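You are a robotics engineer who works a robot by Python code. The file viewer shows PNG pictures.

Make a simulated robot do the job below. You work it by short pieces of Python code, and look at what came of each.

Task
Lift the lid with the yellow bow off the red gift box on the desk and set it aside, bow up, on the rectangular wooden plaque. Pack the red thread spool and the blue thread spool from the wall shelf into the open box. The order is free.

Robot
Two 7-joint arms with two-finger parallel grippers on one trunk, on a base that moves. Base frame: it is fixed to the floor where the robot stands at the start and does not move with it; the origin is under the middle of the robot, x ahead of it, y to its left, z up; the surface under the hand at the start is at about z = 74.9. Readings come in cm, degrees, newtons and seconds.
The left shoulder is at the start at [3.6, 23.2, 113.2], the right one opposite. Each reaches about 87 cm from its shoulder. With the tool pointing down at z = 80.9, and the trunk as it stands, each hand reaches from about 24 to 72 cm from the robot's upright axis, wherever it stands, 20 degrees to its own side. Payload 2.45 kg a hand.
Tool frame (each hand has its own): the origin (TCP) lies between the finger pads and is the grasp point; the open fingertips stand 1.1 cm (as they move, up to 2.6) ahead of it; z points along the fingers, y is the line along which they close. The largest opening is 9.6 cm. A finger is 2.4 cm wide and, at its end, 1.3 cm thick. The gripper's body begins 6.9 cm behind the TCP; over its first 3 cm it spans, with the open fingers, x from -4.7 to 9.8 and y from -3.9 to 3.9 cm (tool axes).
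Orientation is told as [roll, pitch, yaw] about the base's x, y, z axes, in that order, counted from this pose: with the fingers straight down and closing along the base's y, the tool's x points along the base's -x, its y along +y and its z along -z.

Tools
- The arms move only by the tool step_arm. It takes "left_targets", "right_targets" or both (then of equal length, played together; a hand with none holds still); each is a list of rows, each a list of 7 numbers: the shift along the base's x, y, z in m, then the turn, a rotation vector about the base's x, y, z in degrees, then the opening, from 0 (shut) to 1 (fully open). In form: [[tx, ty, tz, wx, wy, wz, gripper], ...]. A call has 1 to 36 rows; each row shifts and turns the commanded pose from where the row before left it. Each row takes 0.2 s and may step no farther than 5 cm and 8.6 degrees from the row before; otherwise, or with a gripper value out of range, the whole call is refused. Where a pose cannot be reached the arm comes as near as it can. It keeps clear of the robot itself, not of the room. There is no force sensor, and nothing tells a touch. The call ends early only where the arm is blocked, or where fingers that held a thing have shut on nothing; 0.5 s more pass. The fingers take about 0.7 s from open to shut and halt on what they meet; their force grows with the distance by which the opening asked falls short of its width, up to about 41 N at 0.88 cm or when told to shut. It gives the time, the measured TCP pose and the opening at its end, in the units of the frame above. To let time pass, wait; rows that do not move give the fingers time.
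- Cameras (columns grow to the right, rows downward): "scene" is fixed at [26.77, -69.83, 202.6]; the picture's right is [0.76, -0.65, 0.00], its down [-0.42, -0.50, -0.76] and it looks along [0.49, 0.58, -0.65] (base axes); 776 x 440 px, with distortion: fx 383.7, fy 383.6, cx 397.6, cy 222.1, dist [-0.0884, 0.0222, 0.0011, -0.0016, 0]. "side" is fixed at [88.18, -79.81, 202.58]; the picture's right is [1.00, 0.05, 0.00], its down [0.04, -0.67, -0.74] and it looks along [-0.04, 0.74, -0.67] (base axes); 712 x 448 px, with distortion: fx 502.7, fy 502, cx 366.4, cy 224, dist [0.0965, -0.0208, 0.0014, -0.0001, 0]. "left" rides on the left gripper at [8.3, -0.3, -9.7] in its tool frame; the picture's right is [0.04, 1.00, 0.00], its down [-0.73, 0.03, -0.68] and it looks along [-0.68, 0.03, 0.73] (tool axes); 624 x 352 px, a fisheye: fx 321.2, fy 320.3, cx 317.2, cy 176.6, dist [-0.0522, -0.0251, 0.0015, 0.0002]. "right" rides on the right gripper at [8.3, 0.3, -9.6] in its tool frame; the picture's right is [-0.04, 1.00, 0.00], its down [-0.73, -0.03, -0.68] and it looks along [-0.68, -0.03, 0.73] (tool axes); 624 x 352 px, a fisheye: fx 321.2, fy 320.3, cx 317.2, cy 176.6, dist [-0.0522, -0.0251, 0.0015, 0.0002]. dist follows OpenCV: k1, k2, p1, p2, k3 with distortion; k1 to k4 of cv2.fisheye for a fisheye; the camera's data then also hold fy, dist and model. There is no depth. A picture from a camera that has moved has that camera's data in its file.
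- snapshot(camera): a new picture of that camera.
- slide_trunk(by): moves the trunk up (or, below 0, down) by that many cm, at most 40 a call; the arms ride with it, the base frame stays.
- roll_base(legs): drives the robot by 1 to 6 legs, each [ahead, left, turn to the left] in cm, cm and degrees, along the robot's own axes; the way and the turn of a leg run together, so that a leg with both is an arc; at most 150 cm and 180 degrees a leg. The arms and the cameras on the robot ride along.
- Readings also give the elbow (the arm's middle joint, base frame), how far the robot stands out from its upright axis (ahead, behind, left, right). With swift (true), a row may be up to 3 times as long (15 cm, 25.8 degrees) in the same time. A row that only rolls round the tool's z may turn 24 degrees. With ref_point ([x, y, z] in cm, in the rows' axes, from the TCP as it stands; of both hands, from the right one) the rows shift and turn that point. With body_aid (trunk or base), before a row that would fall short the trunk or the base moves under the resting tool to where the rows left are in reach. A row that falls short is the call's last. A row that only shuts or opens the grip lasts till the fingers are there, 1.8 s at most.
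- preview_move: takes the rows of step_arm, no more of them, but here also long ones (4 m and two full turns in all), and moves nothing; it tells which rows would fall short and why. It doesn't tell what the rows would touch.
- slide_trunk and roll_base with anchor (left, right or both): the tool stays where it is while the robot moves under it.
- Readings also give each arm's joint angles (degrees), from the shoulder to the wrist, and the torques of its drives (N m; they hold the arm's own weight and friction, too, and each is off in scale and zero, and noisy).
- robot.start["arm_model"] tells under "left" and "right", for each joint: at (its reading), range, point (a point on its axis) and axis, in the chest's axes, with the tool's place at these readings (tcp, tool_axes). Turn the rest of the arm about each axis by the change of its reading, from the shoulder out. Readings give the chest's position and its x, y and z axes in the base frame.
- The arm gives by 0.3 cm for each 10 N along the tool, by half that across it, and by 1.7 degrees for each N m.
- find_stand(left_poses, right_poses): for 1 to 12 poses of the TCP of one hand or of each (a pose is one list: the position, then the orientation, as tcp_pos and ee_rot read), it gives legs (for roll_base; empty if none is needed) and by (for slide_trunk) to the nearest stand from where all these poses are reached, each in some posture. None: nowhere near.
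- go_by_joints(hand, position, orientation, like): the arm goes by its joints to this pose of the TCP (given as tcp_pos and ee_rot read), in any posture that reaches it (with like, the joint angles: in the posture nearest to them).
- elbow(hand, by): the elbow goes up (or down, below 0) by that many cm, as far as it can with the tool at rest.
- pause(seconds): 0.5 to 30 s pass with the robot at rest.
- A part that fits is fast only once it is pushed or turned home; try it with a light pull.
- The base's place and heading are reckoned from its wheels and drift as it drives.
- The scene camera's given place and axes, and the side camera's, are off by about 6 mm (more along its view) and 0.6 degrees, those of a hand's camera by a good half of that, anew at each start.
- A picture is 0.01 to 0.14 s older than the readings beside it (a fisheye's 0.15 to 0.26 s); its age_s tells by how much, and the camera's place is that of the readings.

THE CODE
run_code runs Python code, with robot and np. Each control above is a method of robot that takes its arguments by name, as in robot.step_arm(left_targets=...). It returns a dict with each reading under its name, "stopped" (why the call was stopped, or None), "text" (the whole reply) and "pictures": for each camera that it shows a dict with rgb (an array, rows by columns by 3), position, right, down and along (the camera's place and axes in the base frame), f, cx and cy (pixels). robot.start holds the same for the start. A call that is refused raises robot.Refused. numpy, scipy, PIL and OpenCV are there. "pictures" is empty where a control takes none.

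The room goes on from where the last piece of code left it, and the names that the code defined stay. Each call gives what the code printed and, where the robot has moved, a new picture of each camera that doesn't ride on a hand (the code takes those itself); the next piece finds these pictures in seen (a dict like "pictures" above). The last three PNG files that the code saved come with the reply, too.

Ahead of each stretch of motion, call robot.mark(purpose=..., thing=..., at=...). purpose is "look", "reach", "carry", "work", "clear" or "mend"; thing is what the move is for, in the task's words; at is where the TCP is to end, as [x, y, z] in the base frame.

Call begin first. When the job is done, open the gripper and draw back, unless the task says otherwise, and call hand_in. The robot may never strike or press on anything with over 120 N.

Request:
begin()

```text
The code runs in /workdir/runs/start0.
t: 0.0
left_tcp_pos: [55.19, 21.78, 99.76]
left_ee_rot: [0.0, 0.1, 0.1]
left_gripper_width: 9.59
left_joint angles: [85.0, 37.1, -62.6, 88.5, 81.2, -111.1, 47.9]
left_joint torques: [21.83, -0.57, 8.5, 0.13, 0.13, -0.32, -0.05]
left_elbow: [32.35, 41.91, 109.85]
right_tcp_pos: [35.32, -14.55, 99.95]
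right_ee_rot: [0.0, 0.0, 0.0]
right_gripper_width: 9.61
right_joint angles: [96.3, 45.1, -77.0, 130.3, -79.7, 100.0, -93.8]
right_joint torques: [14.7, 1.3, 8.94, -1.29, -0.19, 0.15, -0.26]
right_elbow: [29.84, -45.28, 114.64]
trunk travel left (down, up): [-30.0, 26.7]
robot x, y, heading: [0.04, -0.02, -0.0]
stands out: [60.4, 27.5, 49.9, 52.5]
chest position: [2.17, 0.04, 113.18]
chest axes: [[0.9968, 0.0, -0.0803], [0.0, 1.0, -0.0001], [0.0803, 0.0001, 0.9968]]
at 0 s; pictures: scene, side
```

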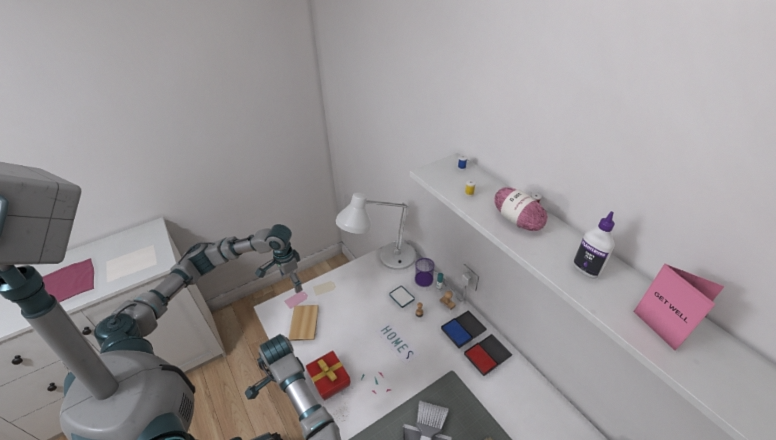

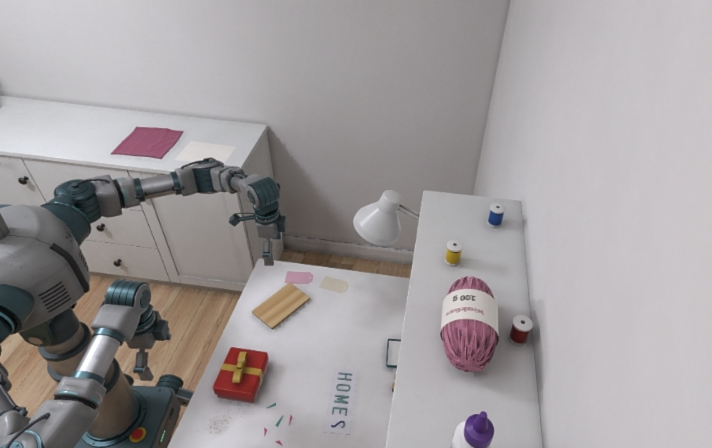

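```python
import cv2, numpy as np
from PIL import Image
S=robot.start
print(S.keys())
for k,v in S['pictures'].items():
    print(k,{a:b for a,b in v.items() if a!='rgb'})
print(S['arm_model'])
def save(rgb,name,box=None,k=4):
    im=Image.fromarray(np.asarray(rgb).astype(np.uint8))
    if box: im=im.crop(box)
    im=im.resize((int(im.width*k),int(im.height*k)),Image.BICUBIC); im.save(name)
save(S['pictures']['scene']['rgb'],'a.png',(400,130,600,270),6)
save(S['pictures']['side']['rgb'],'b.png',(400,170,600,400),4)
save(S['pictures']['side']['rgb'],'c.png',(180,250,360,430),5)
```

```text
dict_keys(['stopped', 'text', 't', 'left_tcp_pos', 'left_ee_rot', 'left_gripper_width', 'left_joint angles', 'left_joint torques', 'left_elbow', 'right_tcp_pos', 'right_ee_rot', 'right_gripper_width', 'right_joint angles', 'right_joint torques', 'right_elbow', 'trunk travel left (down, up)', 'robot x, y, heading', 'stands out', 'chest position', 'chest axes', 'pictures', 'arm_model'])
scene {'position': array([ 26.77, -69.83, 202.6 ]), 'right': array([ 0.7625, -0.647 ,  0.    ]), 'down': array([-0.4206, -0.4957, -0.7599]), 'along': array([ 0.4916,  0.5794, -0.6501]), 'f': 383.7, 'cx': 397.6, 'cy': 222.1, 'fy': 383.6, 'dist': array([-0.0884,  0.0222,  0.0011, -0.0016,  0.    ]), 'model': 'radial', 'age_s': 0.073}
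right {'position': array([ 27.12, -14.17, 109.55]), 'right': array([ 0.0411,  0.9992, -0.0017]), 'down': array([ 0.7344, -0.0291,  0.6781]), 'along': array([ 0.6775, -0.0291, -0.735 ]), 'f': 321.2, 'cx': 317.2, 'cy': 176.6, 'fy': 320.3, 'dist': array([-0.0522, -0.0251,  0.0015,  0.0002]), 'model': 'fisheye', 'age_s': 0.252}
left {'position': array([ 46.87,  21.53, 109.49]), 'right': array([-4.240e-02,  9.991e-01, -2.000e-04]), 'down': array([0.7346, 0.0314, 0.6778]), 'along': array([ 0.6772,  0.0287, -0.7353]), 'f': 321.2, 'cx': 317.2, 'cy': 176.6, 'fy': 320.3, 'dist': array([-0.0522, -0.0251,  0.0015,  0.0002]), 'model': 'fisheye', 'age_s': 0.2}
side {'position': array([ 88.18, -79.81, 202.58]), 'right': array([0.9985, 0.0547, 0.    ]), 'down': array([ 0.0368, -0.6725, -0.7391]), 'along': array([-0.0404,  0.738 , -0.6736]), 'f': 502.7, 'cx': 366.4, 'cy': 224.0, 'fy': 502.0, 'dist': array([ 0.0965, -0.0208,  0.0014, -0.0001,  0.    ]), 'model': 'radial', 'age_s': 0.091}
{'left': {'at': [84.95, 37.15, -62.63, 88.46, 81.21, -111.12, 47.88], 'range': [[-66.0, 170.0], [-23.0, 147.0], [-147.0, 147.0], [2.0, 144.0], [-164.0, 164.0], [-115.0, 115.0], [-172.0, 172.0]], 'point': [[1.49, 16.12, 0.1], [1.49, 23.22, 0.1], [9.67, 29.44, -0.58], [30.49, 41.79, -0.93], [38.88, 36.68, 3.01], [51.68, 21.78, 11.86], [52.14, 21.79, 6.38]], 'axis': [[0.0, -1.0, -0.0001], [0.0836, -0.0001, 0.9965], [-0.7943, -0.6039, 0.0665], [0.2024, -0.3663, -0.9082], [-0.594, 0.6914, -0.4112], [-0.7385, -0.6714, -0.062], [-0.0835, -0.0003, 0.9965]], 'slides': [False, False, False, False, False, False, False], 'tcp': [53.4, 21.79, -8.72], 'tool_axes': [[-0.9965, -0.0009, -0.0835], [-0.0009, 1.0, 0.0002], [0.0835, 0.0003, -0.9965]]}, 'right': {'at': [96.3, 45.08, -77.01, 130.26, -79.74, 100.0, -93.76], 'range':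 [[-66.0, 170.0], [-23.0, 147.0], [-147.0, 147.0], [2.0, 144.0], [-164.0, 164.0], [-115.0, 115.0], [-172.0, 172.0]], 'point': [[1.49, -16.16, 0.09], [1.49, -23.26, 0.09], [8.71, -30.55, 0.92], [27.57, -45.46, 3.78], [31.01, -35.79, 6.37], [32.08, -14.62, 10.21], [32.54, -14.62, 4.73]], 'axis': [[0.0, -1.0, -0.0001], [0.1142, 0.0001, -0.9935], [0.7015, -0.7081, 0.0805], [-0.2694, -0.1588, 0.9498], [0.05, 0.9827, 0.1785], [-0.9943, 0.0658, -0.0834], [0.0836, 0.0, -0.9965]], 'slides': [False, False, False, False, False, False, False], 'tcp': [33.81, -14.62, -10.37], 'tool_axes': [[-0.9965, 0.0001, -0.0836], [0.0001, 1.0, 0.0], [0.0836, 0.0, -0.9965]]}}
at 0 s; pictures: a.png, b.png, c.png
```

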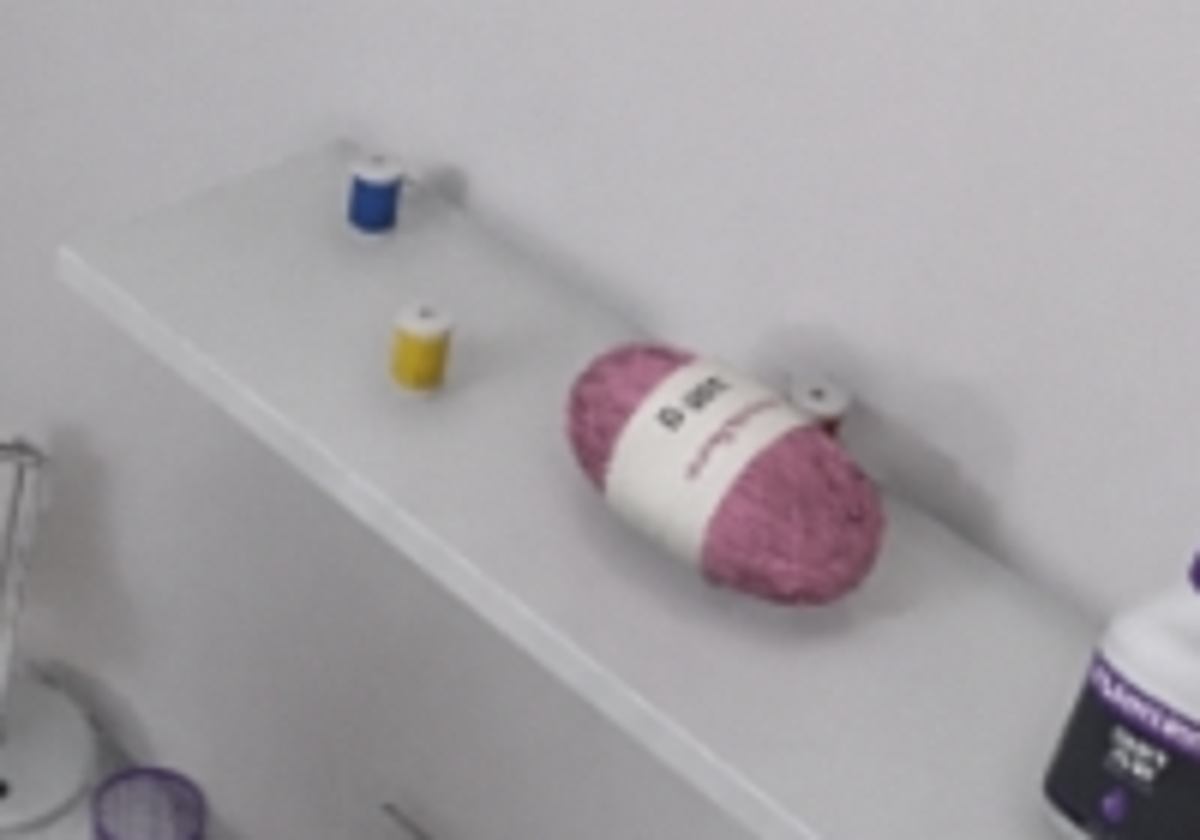

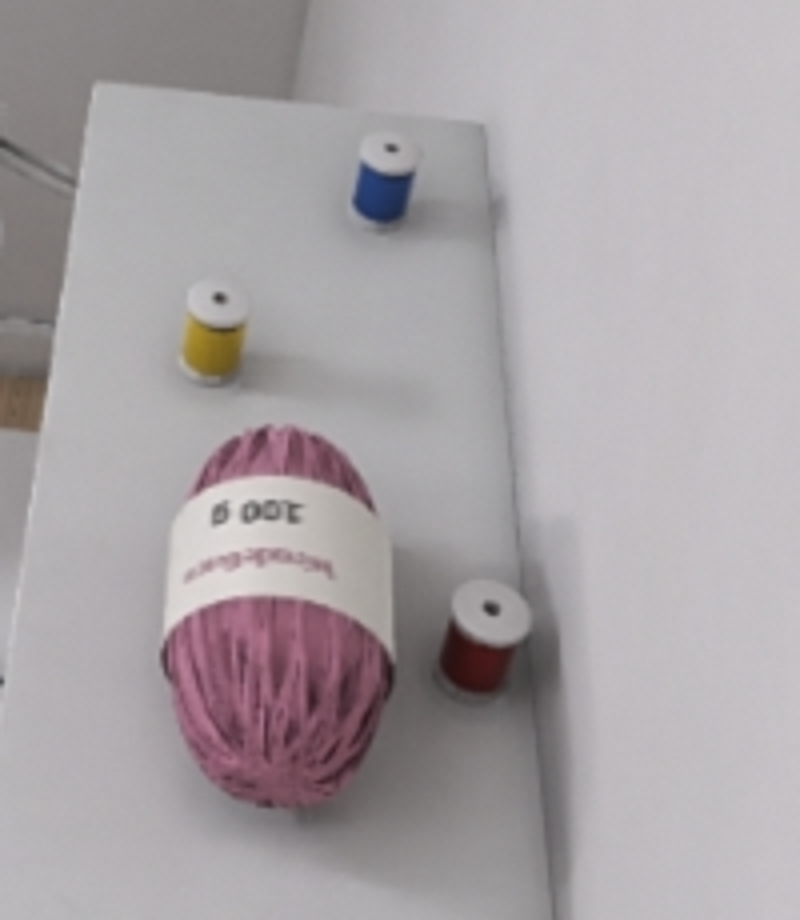

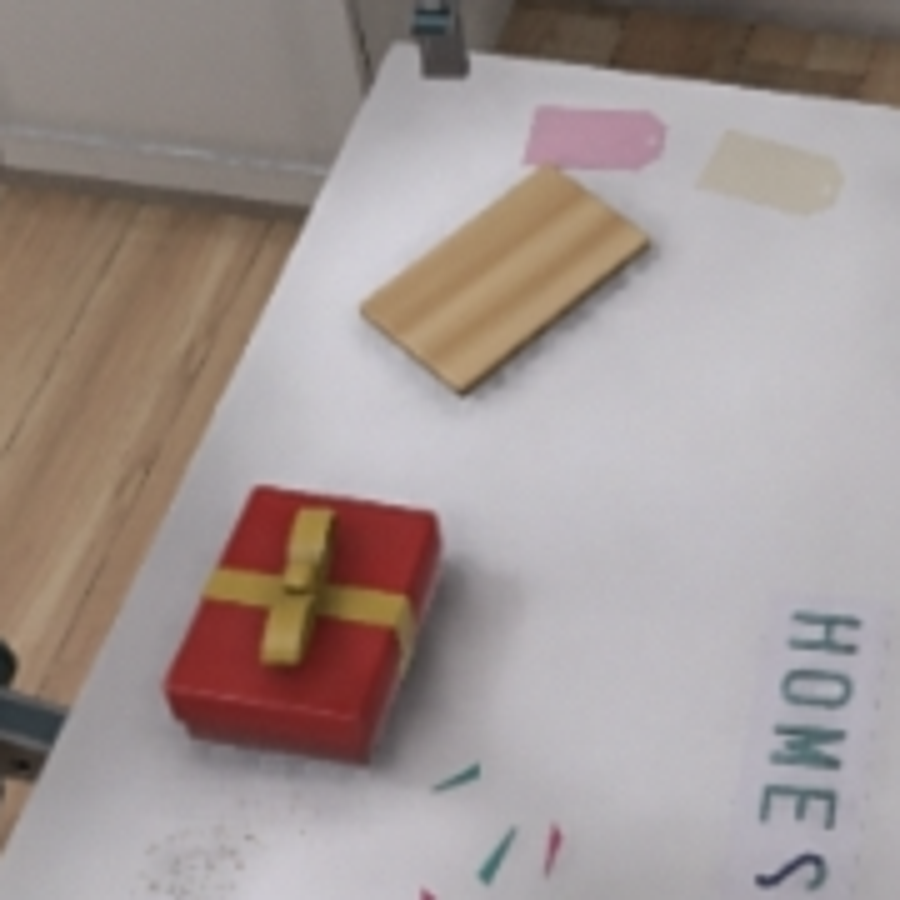

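```python
save(S['pictures']['scene']['rgb'],'a.png',(270,270,400,420),7)
save(S['pictures']['left']['rgb'],'b.png',None,2)
save(S['pictures']['right']['rgb'],'c.png',None,2)
```

```text
at 0 s; pictures: a.png, b.png, c.png
```

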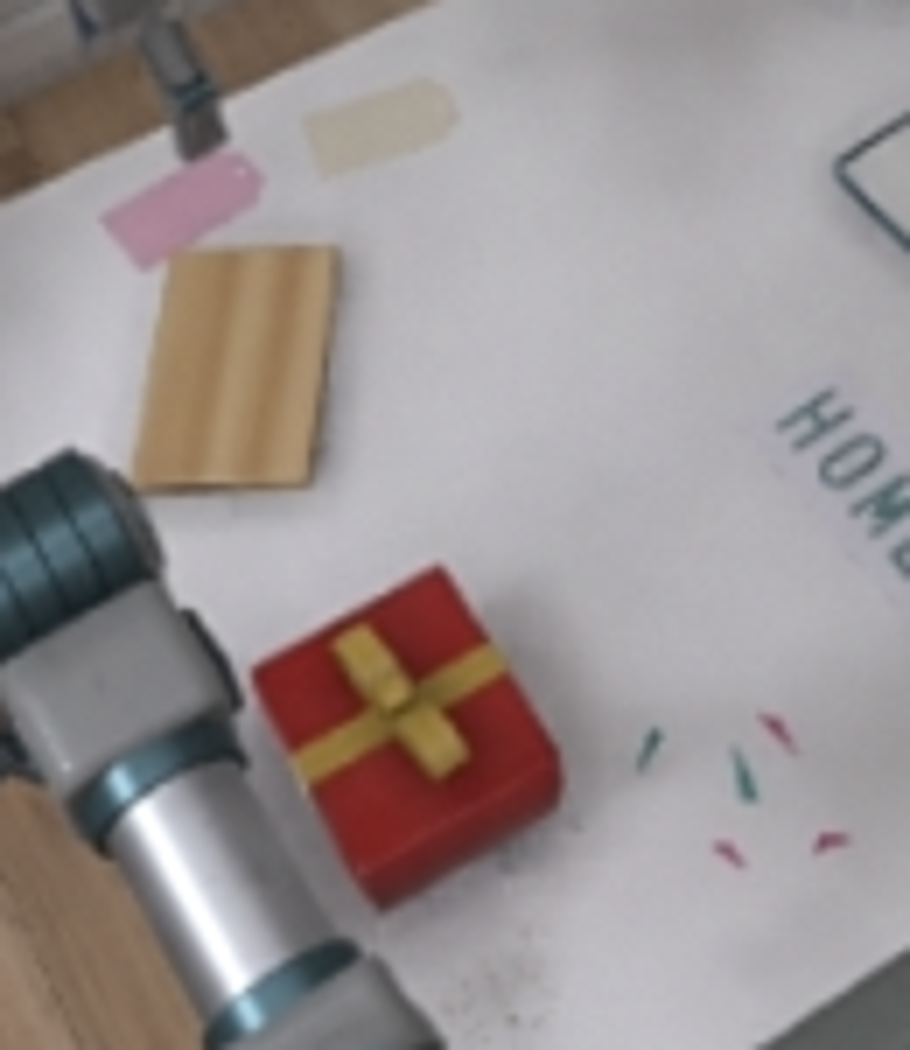

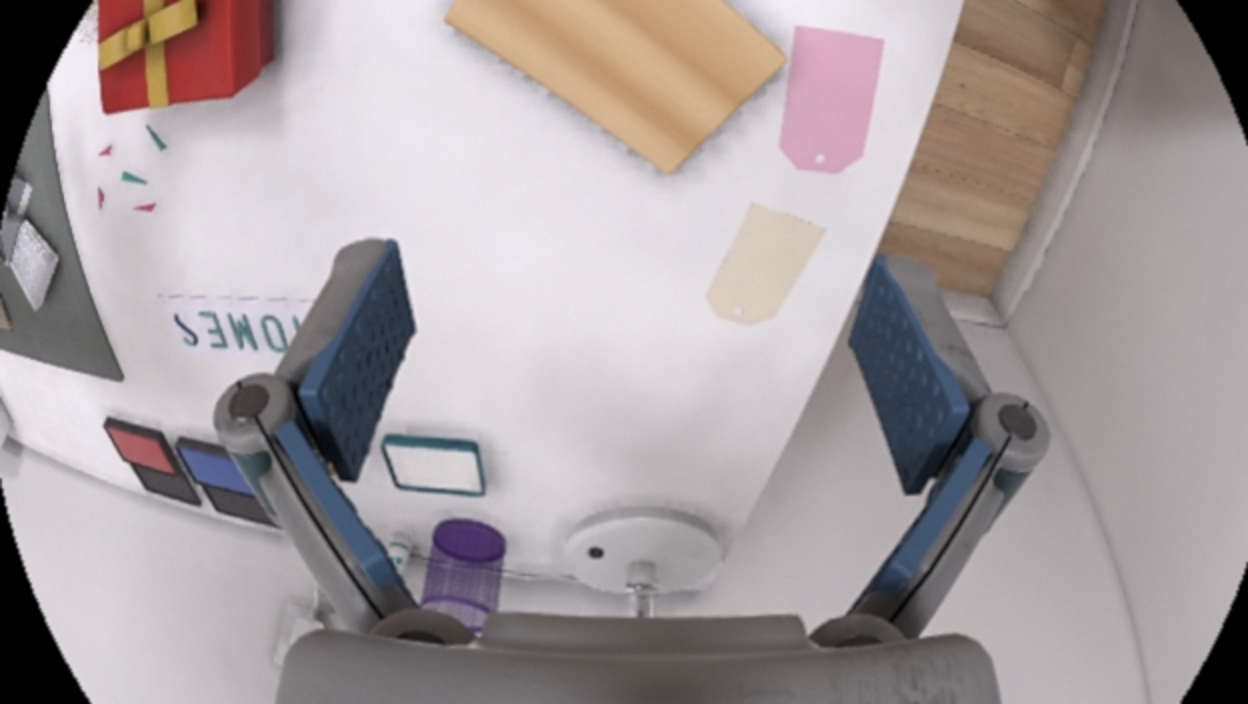

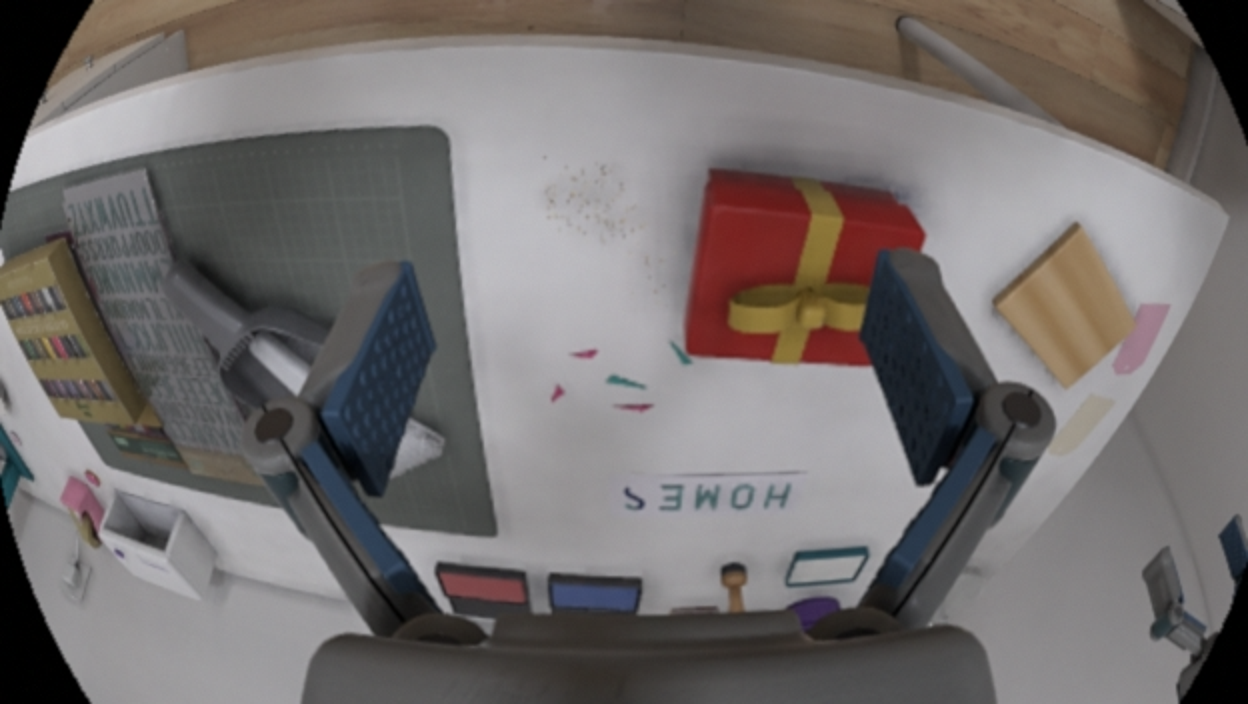

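```python
from scipy.spatial.transform import Rotation as Rot
from scipy.optimize import least_squares
def Kof(c): return np.array([[c['f'],0,c['cx']],[0,c.get('fy',c['f']),c['cy']],[0,0,1.]])
def Rof(c): return np.array([c['right'],c['down'],c['along']],float)
def ray(c,uv):
    p=np.array(uv,float).reshape(1,1,2)
    if c['model']=='fisheye': n=cv2.fisheye.undistortPoints(p,Kof(c),np.array(c['dist'],float))
    else: n=cv2.undistortPointsIter(p,Kof(c),np.array(c['dist'],float),None,None,(3,100,1e-9))
    d=Rof(c).T@np.array([*n.ravel(),1.]); return d/np.linalg.norm(d)
def proj(c,P):
    P=np.atleast_2d(np.array(P,float)); Q=(P-c['position'])@Rof(c).T
    if c['model']=='fisheye':
        r=np.hypot(Q[:,0],Q[:,1])+1e-12; th=np.arctan2(r,Q[:,2]); k=c['dist']
        td=th*(1+k[0]*th**2+k[1]*th**4+k[2]*th**6+k[3]*th**8)
        uv=np.c_[c['f']*td*Q[:,0]/r+c['cx'],c['fy']*td*Q[:,1]/r+c['cy']]
    else: uv=cv2.projectPoints(Q,np.zeros(3),np.zeros(3),Kof(c),np.array(c['dist'],float))[0].reshape(-1,2)
    return uv
def tri(obs):
    A=np.zeros((3,3));b=np.zeros(3)
    for c,uv in obs:
        d=ray(c,uv);M=np.eye(3)-np.outer(d,d);A+=M;b+=M@c['position']
    P=np.linalg.solve(A,b)
    return P,[round(float(np.linalg.norm(np.cross(P-c['position'],ray(c,uv)))),2) for c,uv in obs]
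def onz(c,uv,z):
    d=ray(c,uv);return c['position']+d*(z-c['position'][2])/d[2]
def px(uv,org=(0,0),k=2): return (org[0]+(uv[0]+.5)/k-.5,org[1]+(uv[1]+.5)/k-.5)
np.set_printoptions(precision=2,suppress=True)
C=S['pictures'];sc,sd,cl,cr=C['scene'],C['side'],C['left'],C['right']
A1=lambda u:(sc,px(u,(400,130),6)); B1=lambda u:(sd,px(u,(400,170),4))
A2=lambda u:(sc,px(u,(270,270),7)); B2=lambda u:(sd,px(u,(180,250),5))
L=lambda u:(cl,px(u)); R_=lambda u:(cr,px(u))
pts={'blue top':[A1((377,161)),B1((391,148))],'yel top':[A1((425,313)),B1((220,298))],'red top':[A1((819,394)),B1((491,608))],
'shelf fl':[A1((63,246)),B1((96,83))],'shelf bl':[A1((342,142)),B1((486,124))],
'pl1':[A2((176,246)),B2((549,165)),L((785,60)),R_((1137,323))],
'pl2':[A2((335,245)),B2((651,239)),L((668,174)),R_((1067,387))],
'pl3':[A2((310,482)),B2((461,389)),L((445,17)),R_((998,302))],
'pl4':[A2((132,484)),B2((360,308)),R_((1079,226))],
'lid far-left':[A2((439,566)),B2((435,514)),L((233,96))],
'lid near-left':[A2((252,671)),B2((257,487)),R_((925,235))],
'lid near-right':[A2((361,873)),B2((167,688))],
'lid far-right':[A2((556,755)),B2((358,718)),L((105,112)),R_((686,352))],
'pinkhole':[A2((241,171)),B2((652,141)),L((820,159))],
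'pink c':[A2((101,219)),B2((537,106)),L((884,40)),R_((1170,305))],
'beige c':[A2((304,121)),B2((728,131)),L((826,229))],
'conf':[A2((832,840)),R_((557,394)),L((101,198))],
'conf2':[A2((650,748)),B2((462,776)),L((157,138)),R_((682,354))],
}
for k,o in pts.items(): print(k,*tri(o))
```

```text
blue top [109.25  -4.25 140.31] [0.68, 0.68]
yel top [100.29 -15.39 140.63] [0.64, 0.64]
red top [109.05 -31.52 140.83] [0.72, 0.72]
shelf fl [ 95.8    5.15 136.12] [0.57, 0.57]
shelf bl [116.08   3.93 135.25] [0.63, 0.63]
pl1 [56.36 30.27 75.6 ] [0.76, 0.9, 0.47, 0.63]
pl2 [63.99 24.32 75.62] [0.55, 0.88, 0.32, 0.52]
pl3 [54.2  11.79 75.67] [0.59, 0.6, 0.42, 0.54]
pl4 [46.88 17.81 75.54] [0.51, 0.71, 0.37]
lid far-left [55.81 -0.05 80.37] [0.68, 0.54, 0.33]
lid near-left [45.59  1.5  80.09] [0.4, 0.62, 0.33]
lid near-right [ 44.32 -11.38  80.94] [0.51, 0.51]
lid far-right [ 54.35 -12.21  80.25] [0.8, 0.58, 0.35, 0.19]
pinkhole [62.85 33.79 73.96] [0.75, 0.61, 0.22]
pink c [54.4  35.94 74.81] [0.35, 0.74, 0.55, 0.48]
beige c [67.97 35.17 73.7 ] [0.58, 0.61, 0.11]
conf [ 63.14 -21.71  75.31] [0.64, 0.31, 0.37]
conf2 [ 59.28 -12.33  75.02] [0.81, 0.63, 0.43, 0.28]
at 0 s; pictures: none, as the robot has not moved
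```

```python
def avg(cam,n=6):
    ps=[robot.snapshot(camera=cam)['pictures'][cam] for _ in range(n)]
    c=dict(ps[-1]); c['rgb']=np.mean([p['rgb'].astype(float) for p in ps],0); return c
sc=avg('scene');sd=avg('side');cl=avg('left',3);cr=avg('right',3)
save(sc['rgb'],'a.png',(240,180,540,440),4)
save(sd['rgb'],'b.png',(100,170,440,448),4)
save(cr['rgb'],'c.png',(320,70,480,200),7)
```

```text
at 0 s; pictures: a.png, b.png, c.png
```

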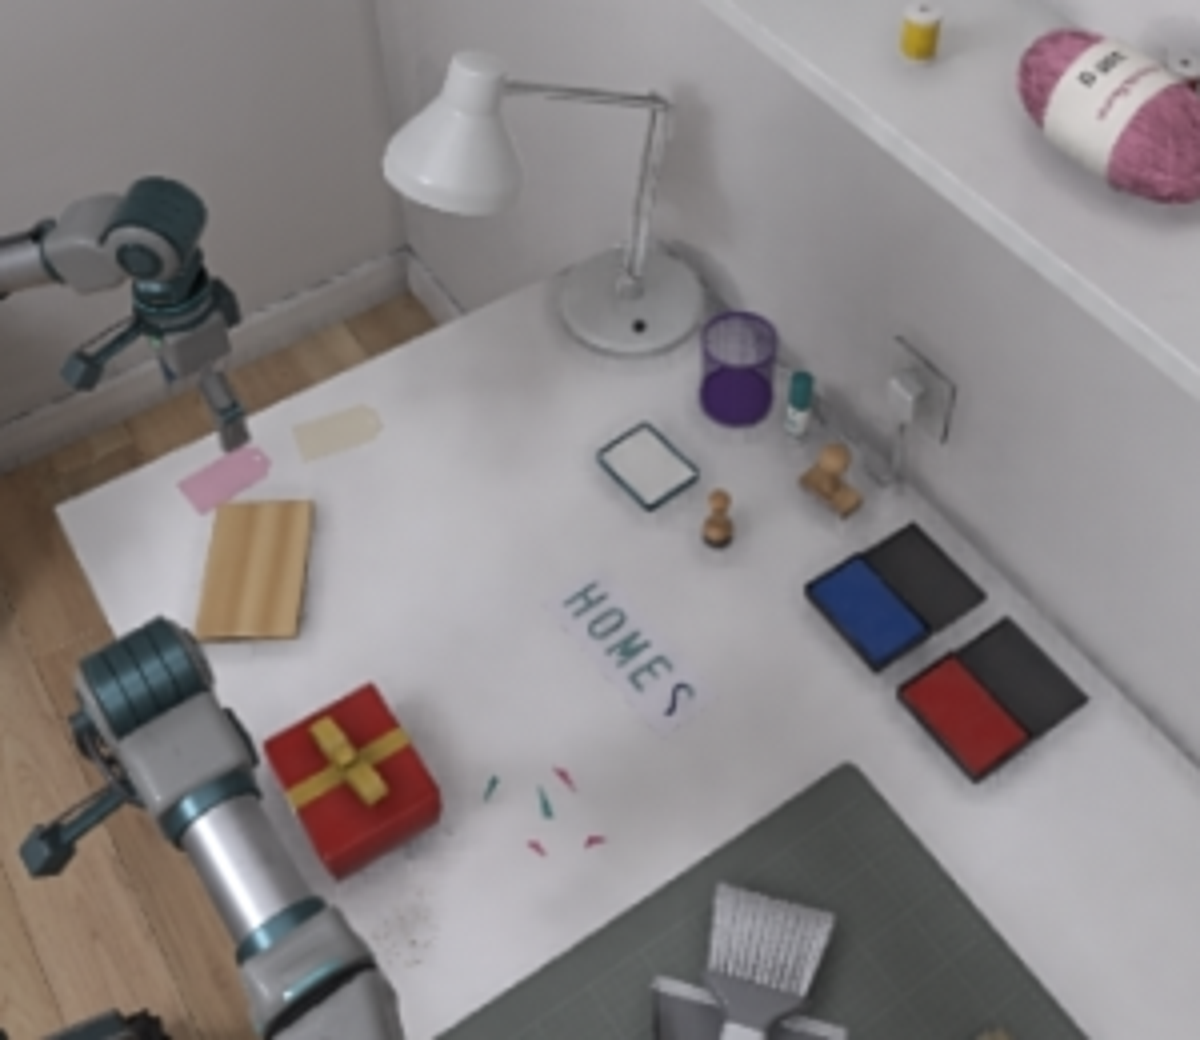

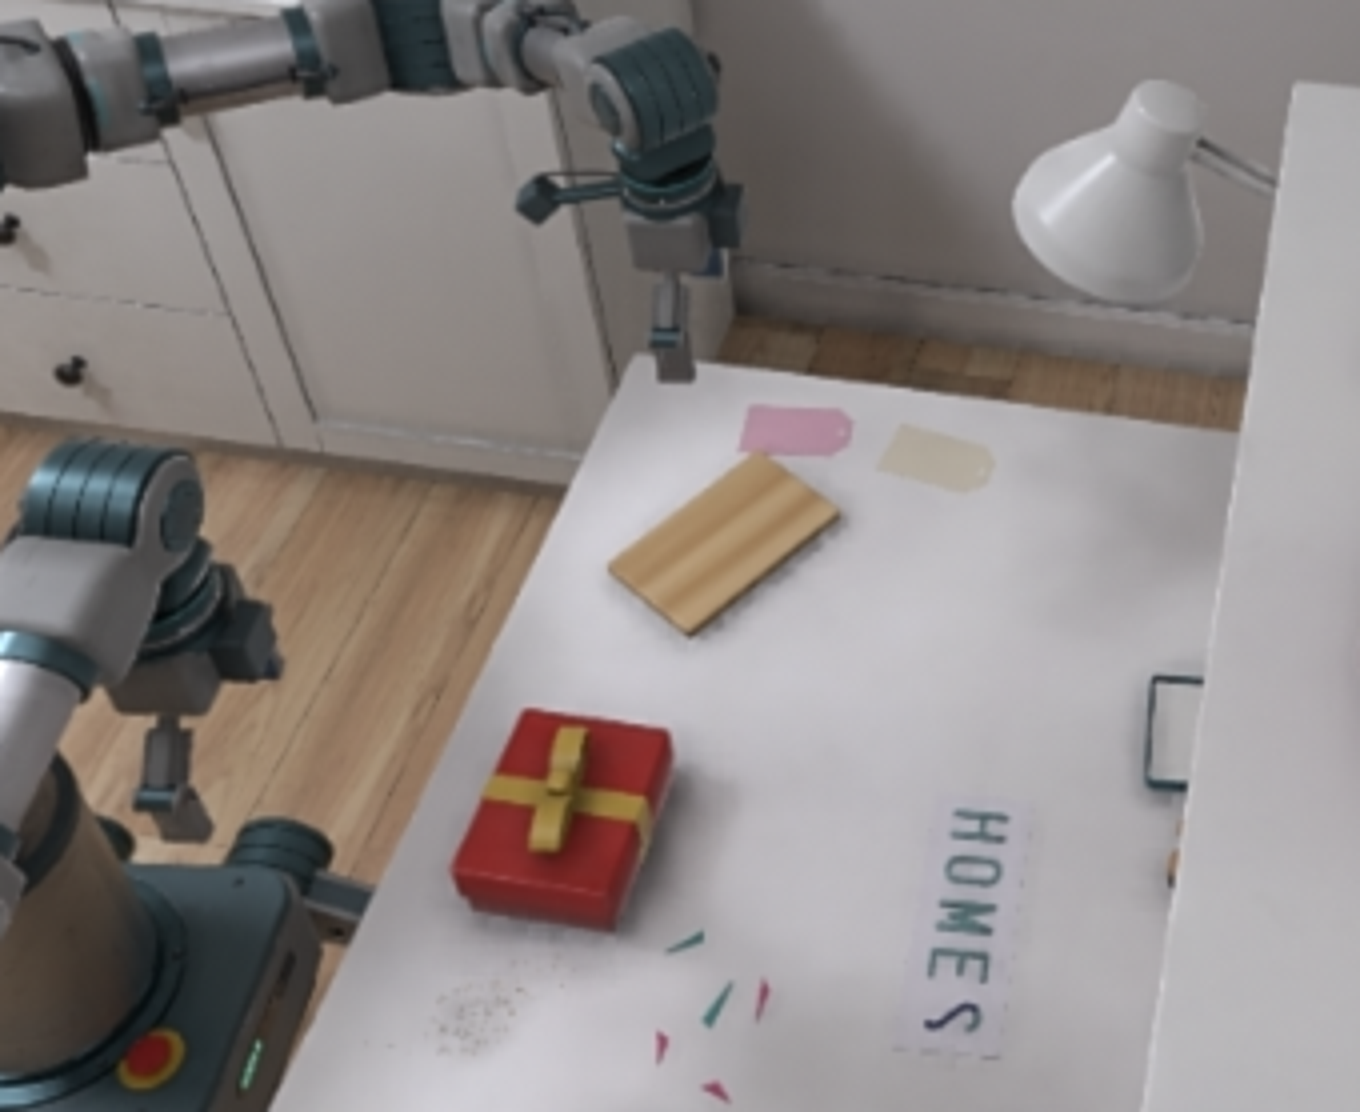

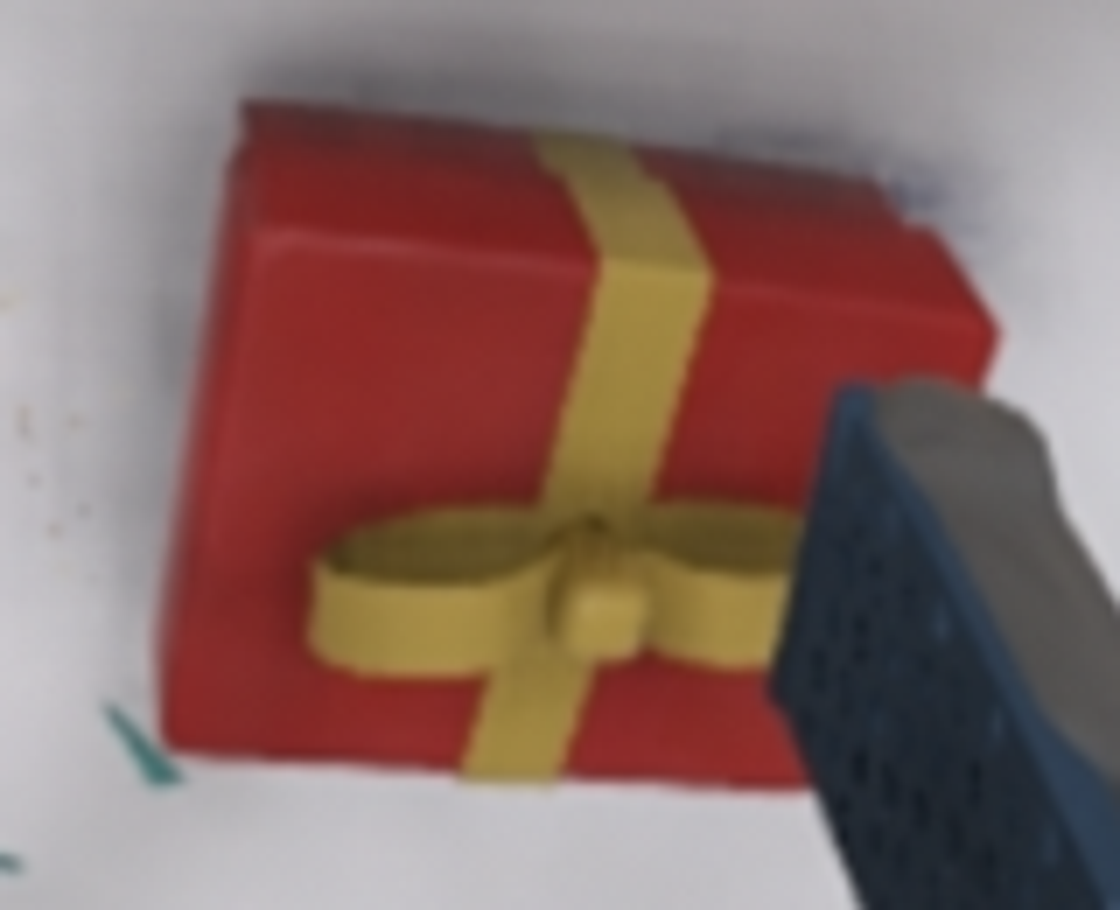

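```python
cams={'sc':sc,'sd':sd,'cl':cl,'cr':cr}
a1=lambda u:('sc',px(u,(400,130),6)); b1=lambda u:('sd',px(u,(400,170),4))
a2=lambda u:('sc',px(u,(270,270),7)); b2=lambda u:('sd',px(u,(180,250),5))
a3=lambda u:('sc',px(u,(240,180),4)); b3=lambda u:('sd',px(u,(100,170),4))
l=lambda u:('cl',px(u)); r=lambda u:('cr',px(u)); r3=lambda u:('cr',px(u,(320,70),7))
OB={'blue top':[a1((377,161)),b1((391,148))],'yel top':[a1((425,313)),b1((220,298))],'red top':[a1((819,394)),b1((491,608))],
'shelf fl':[a1((63,246)),b1((96,83))],'shelf bl':[a1((342,142)),b1((486,124))],
'pl1':[a2((176,246)),b2((549,165)),l((785,60)),r((1137,323))],
'pl2':[a2((335,245)),b2((651,239)),l((668,174)),r((1067,387))],
'pl3':[a2((310,482)),b2((461,389)),l((445,17)),r((998,302))],
'pl4':[a2((132,484)),b2((360,308)),r((1079,226))],
'lid fl':[a2((439,566)),b2((435,514)),l((233,96))],
'lid nl':[a2((252,671)),b2((257,487)),r3((1000,325))],
'lid nr':[a2((361,873)),b2((167,688)),r3((250,232))],
'lid fr':[a2((556,755)),b2((358,718)),l((105,112)),r3((163,752))],
'T pinkhole':[a2((241,171)),b2((652,141)),l((820,159))],
'T pink c':[a2((101,219)),b2((537,106)),l((884,40)),r((1170,305))],
'T pink c2':[a2((143,271)),b2((523,164)),l((796,27))],
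'T beige c':[a2((304,121)),b2((728,131)),l((826,229))],
'T beige c2':[a2((323,180)),b2((697,184)),l((753,203))],
'T conf':[a2((830,841)),r((558,394)),l((101,198)),b3((716,1091))],
'T conf2':[a2((650,748)),b2((462,776)),l((157,138)),r((682,354))],
'T conf3':[a2((777,731)),b3((763,997)),l((147,208)),r((636,407))],
'T conf4':[a2((745,782)),b3((716,1008)),l((132,178)),r((622,382))],
'T conf5':[a2((729,853)),b3((662,1045)),l((106,151)),r((586,354))],
'T O':[a3((609,623)),b3((973,870)),l((274,333)),r((744,497))],
'T corner':[a3((55,509)),b3((637,354)),r((1229,214))],
'T mat':[a3((850,762)),l((123,380)),r((497,536))],
'lampsw':[a3((639,326)),l((596,552))],
'lamptop':[a3((476,64)),b3((1167,105))],
'pad1':[a3((598,459)),b3((1153,678)),l((478,443)),r((868,550))],
'pad2':[a3((649,507)),b3((1147,784)),l((385,438)),r((795,555))],
'knot':[a2((396,687)),b2((301,570)),r3((603,620))],
}
def adj(c,p):
    c=dict(c);Rr=Rot.from_rotvec(np.radians(p[3:]));c['position']=c['position']+p[:3]
    for k in('right','down','along'):c[k]=Rr.apply(c[k])
    return c
names=list(OB);cn=list(cams)
P0=np.array([tri([(cams[c],u) for c,u in OB[n]])[0] for n in names])
def res(x):
    cs={c:adj(cams[c],x[6*i:6*i+6]) for i,c in enumerate(cn)};P=x[24:].reshape(-1,3);o=[]
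    for i,c in enumerate(cn):
        s=1 if i<2 else .55
        o+=list(x[6*i:6*i+3]/(.45*s))+list(x[6*i+3:6*i+6]/(.4*s))
    for n,p in zip(names,P):
        for c,u in OB[n]: o+=list((proj(cs[c],p)[0]-u)/(.5 if c[0]=='s' else .8))
        if n.startswith('T '):o.append((p[2]-74.92)/.08)
    o+=[(P[0,2]-P[1,2])/.1,(P[0,2]-P[2,2])/.1,(P[3,2]-P[4,2])/.1]
    return np.array(o)
sol=least_squares(res,np.r_[np.zeros(24),P0.ravel()],loss='soft_l1')
print(sol.cost,sol.x[:24].reshape(4,6))
DC={c:sol.x[6*i:6*i+6] for i,c in enumerate(cn)}
CS={c:adj(cams[c],DC[c]) for c in cn}
PT=dict(zip(names,sol.x[24:].reshape(-1,3)))
for n in names: print(n,PT[n],[round(float(np.linalg.norm(proj(CS[c],PT[n])[0]-u)),1) for c,u in OB[n]])
save(sc['rgb'],'a.png',(300,345,360,405),16)
save(sd['rgb'],'b.png',(208,342,273,407),16)
save(cl['rgb'],'c.png',(35,0,150,70),10)
```

```text
26.02437995042478 [[-0.5  -0.69  0.28  0.08  0.33 -0.19]
 [ 0.16  0.12 -0.21  0.39 -0.07  0.56]
 [ 0.02  0.04 -0.2   0.12 -0.01 -0.11]
 [ 0.04  0.04 -0.2  -0.18  0.18  0.06]]
blue top [108.41  -4.95 140.96] [0.1, 0.1]
yel top [ 99.74 -15.75 140.97] [0.0, 0.0]
red top [108.6  -31.7  140.98] [0.1, 0.1]
shelf fl [ 95.16   4.84 136.46] [0.5, 0.3]
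shelf bl [114.9    2.81 136.42] [0.8, 0.2]
pl1 [55.84 30.12 75.8 ] [0.8, 0.2, 0.2, 0.9]
pl2 [63.47 24.23 75.85] [0.5, 0.3, 0.2, 0.3]
pl3 [53.74 11.83 75.77] [0.5, 0.2, 0.3, 1.1]
pl4 [46.26 17.57 75.88] [0.3, 0.1, 0.2]
lid fl [55.36  0.17 80.33] [0.2, 0.1, 0.3]
lid nl [44.97  1.45 80.3 ] [0.4, 0.2, 0.6]
lid nr [ 43.59 -10.94  80.18] [0.2, 0.2, 0.3]
lid fr [ 53.99 -12.1   80.2 ] [0.4, 0.1, 0.5, 0.7]
T pinkhole [62.15 33.4  74.92] [0.2, 0.1, 0.0]
T pink c [53.89 35.96 74.93] [0.4, 0.2, 0.5, 1.3]
T pink c2 [53.95 30.71 74.93] [0.0, 0.2, 0.2]
T beige c [67.14 34.71 74.9 ] [0.6, 0.3, 0.6]
T beige c2 [65.64 29.69 74.92] [0.1, 0.2, 0.2]
T conf [ 62.72 -21.82  74.92] [0.1, 0.7, 0.2, 0.4]
T conf2 [ 58.86 -12.17  74.92] [0.3, 0.1, 0.5, 0.3]
T conf3 [ 64.47 -15.71  74.92] [0.3, 0.1, 0.4, 0.2]
T conf4 [ 61.57 -16.64  74.91] [0.3, 0.1, 0.4, 0.1]
T conf5 [ 58.61 -19.15  74.92] [0.2, 0.2, 0.1, 0.2]
T O [77.36 -6.08 74.98] [0.5, 0.3, 0.9, 0.7]
T corner [42.76 41.38 74.91] [0.6, 0.5, 0.1]
T mat [ 84.48 -31.24  74.93] [0.3, 0.8, 0.3]
lampsw [103.79  20.02  77.22] [0.0, 0.0]
lamptop [ 88.38  24.86 118.66] [0.1, 0.1]
pad1 [89.22  9.85 75.4 ] [0.5, 0.8, 0.7, 1.2]
pad2 [89.09  1.19 75.43] [0.6, 0.2, 0.4, 1.2]
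knot [49.51 -5.19 82.33] [0.2, 0.7, 0.8]
at 0 s; pictures: a.png, b.png, c.png
```

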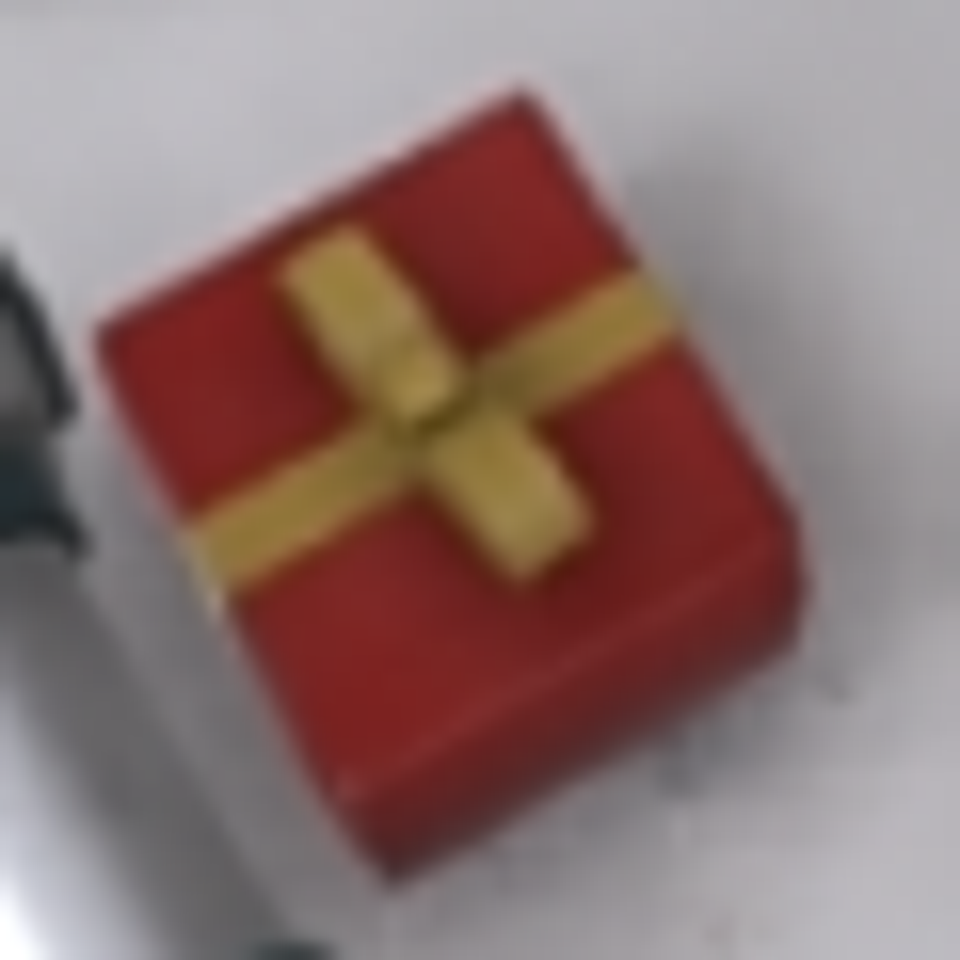

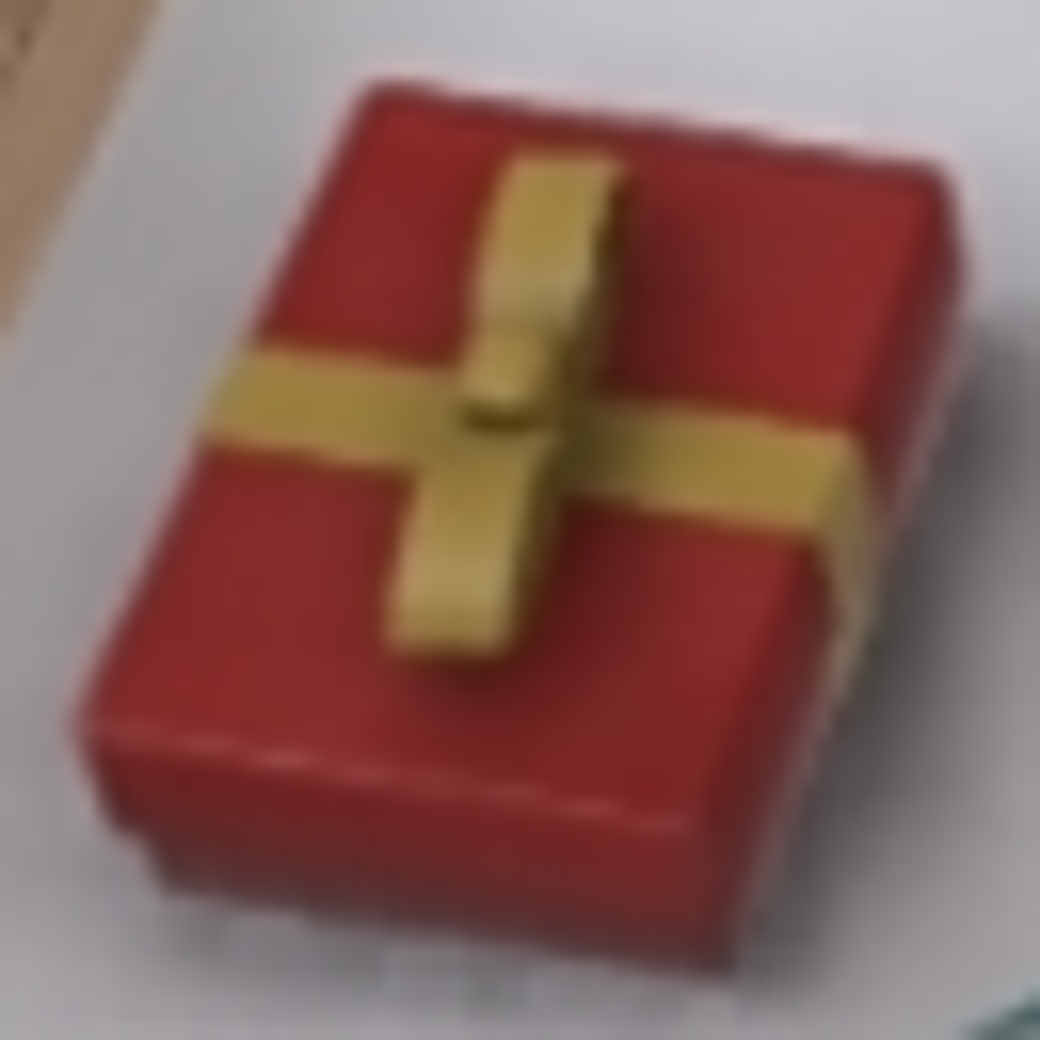

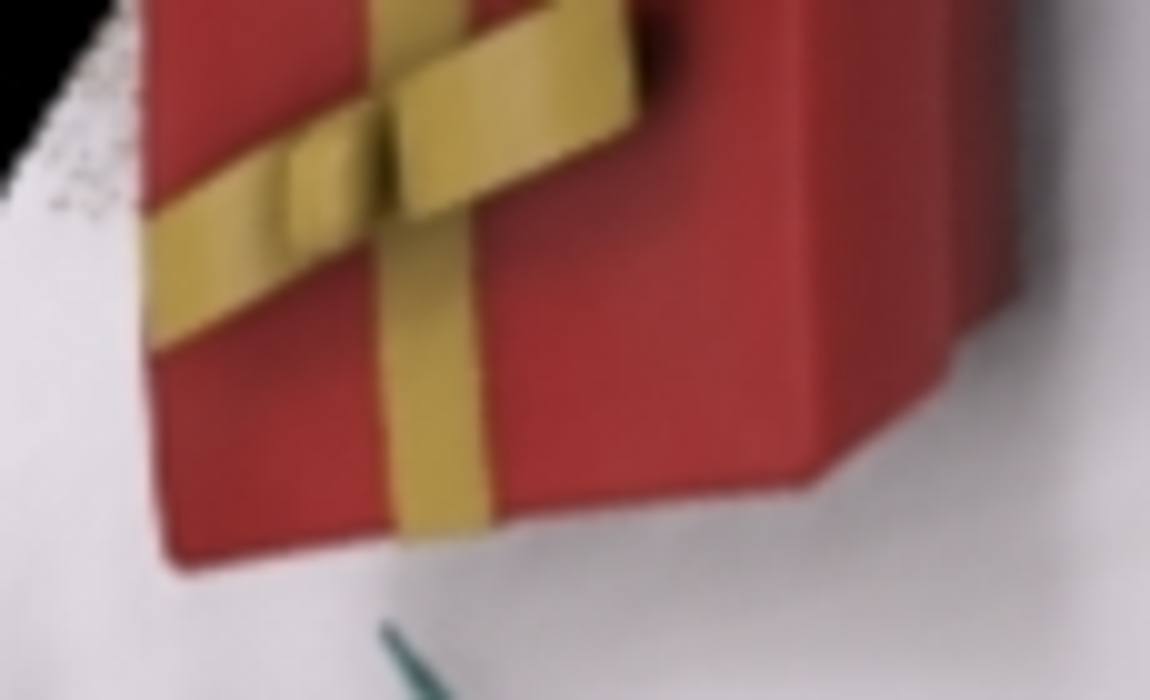

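```python
SC,SD,CL,CR=[CS[c] for c in cn]
print('shelf front',[onz(SD,u,136.45) for u in [px((96,83),(400,170),4),px((2,720),(400,170),4),px((1144,1108),(100,170),4)]])
print('shelf back',[onz(SD,px(u,(400,170),4),136.45) for u in [(486,124),(513,470),(554,915)]])
print('desk front',[onz(SD,px(u,(100,170),4),74.9) for u in [(637,354),(270,1108)]],[onz(CR,px(u),74.9) for u in [(600,47),(200,78),(40,133)]])
print('leg foot',onz(CR,px((905,24)),0),'pedestal',onz(CR,px((186,30)),0),onz(CR,px((165,34)),0))
def zat(c,uv,xy):
    d=ray(c,uv);p=c['position'];t=(np.array(xy)-p[:2])@d[:2]/(d[:2]@d[:2]);return p+t*d
print('skirt',zat(CR,r3((938,225))[1],PT['lid nl'][:2]),zat(CL,px((950,378),(35,0),10),PT['lid fl'][:2]),zat(SD,px((112,825),(208,342),16),PT['lid nr'][:2]))
print('box bottom',onz(CR,r3((880,178))[1],74.9),onz(CR,r3((240,98))[1],74.9),onz(CL,px((1020,293),(35,0),10),74.9),onz(SD,px((735,975),(208,342),16),74.9))
print('knot',tri([(CL,px((315,185),(35,0),10)),(CR,r3((603,622))[1]),(SD,px((505,370),(208,342),16)),(SC,px((418,380),(300,345),16))]))
print('glue',tri([(SC,(611.5,212)),(SD,(483.5,412.5))]))
save(sd['rgb'],'a.png',(430,260,550,385),9)
save(sc['rgb'],'b.png',(480,175,560,245),14)
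save(sd['rgb'],'c.png',(0,170,260,448),4)
```

```text
shelf front [array([ 95.13,   4.91, 136.45]), array([ 90.71, -34.83, 136.45]), array([ 89.  , -49.5 , 136.45])]
shelf back [array([114.93,   2.76, 136.45]), array([112.24, -20.77, 136.45]), array([109.96, -41.24, 136.45])]
desk front [array([42.94, 41.41, 74.9 ]), array([ 35.31, -24.17,  74.9 ])] [array([ 36.1 , -16.54,  74.9 ]), array([ 32.99, -43.22,  74.9 ]), array([ 30.32, -67.06,  74.9 ])]
leg foot [48.7  32.94  0.  ] pedestal [  33.11 -107.73    0.  ] [  31.58 -114.61    0.  ]
skirt [44.9   1.54 77.16] [55.34  0.16 77.12] [ 43.52 -10.99  77.36]
box bottom [45.21  1.26 74.9 ] [ 43.9  -10.62  74.9 ] [54.96 -0.01 74.9 ] [ 53.79 -11.78  74.9 ]
knot (array([49.34, -5.36, 82.52]), [0.06, 0.03, 0.11, 0.07])
glue (array([ 98.46, -53.6 , 154.12]), [0.07, 0.07])
at 0 s; pictures: a.png, b.png, c.png
```

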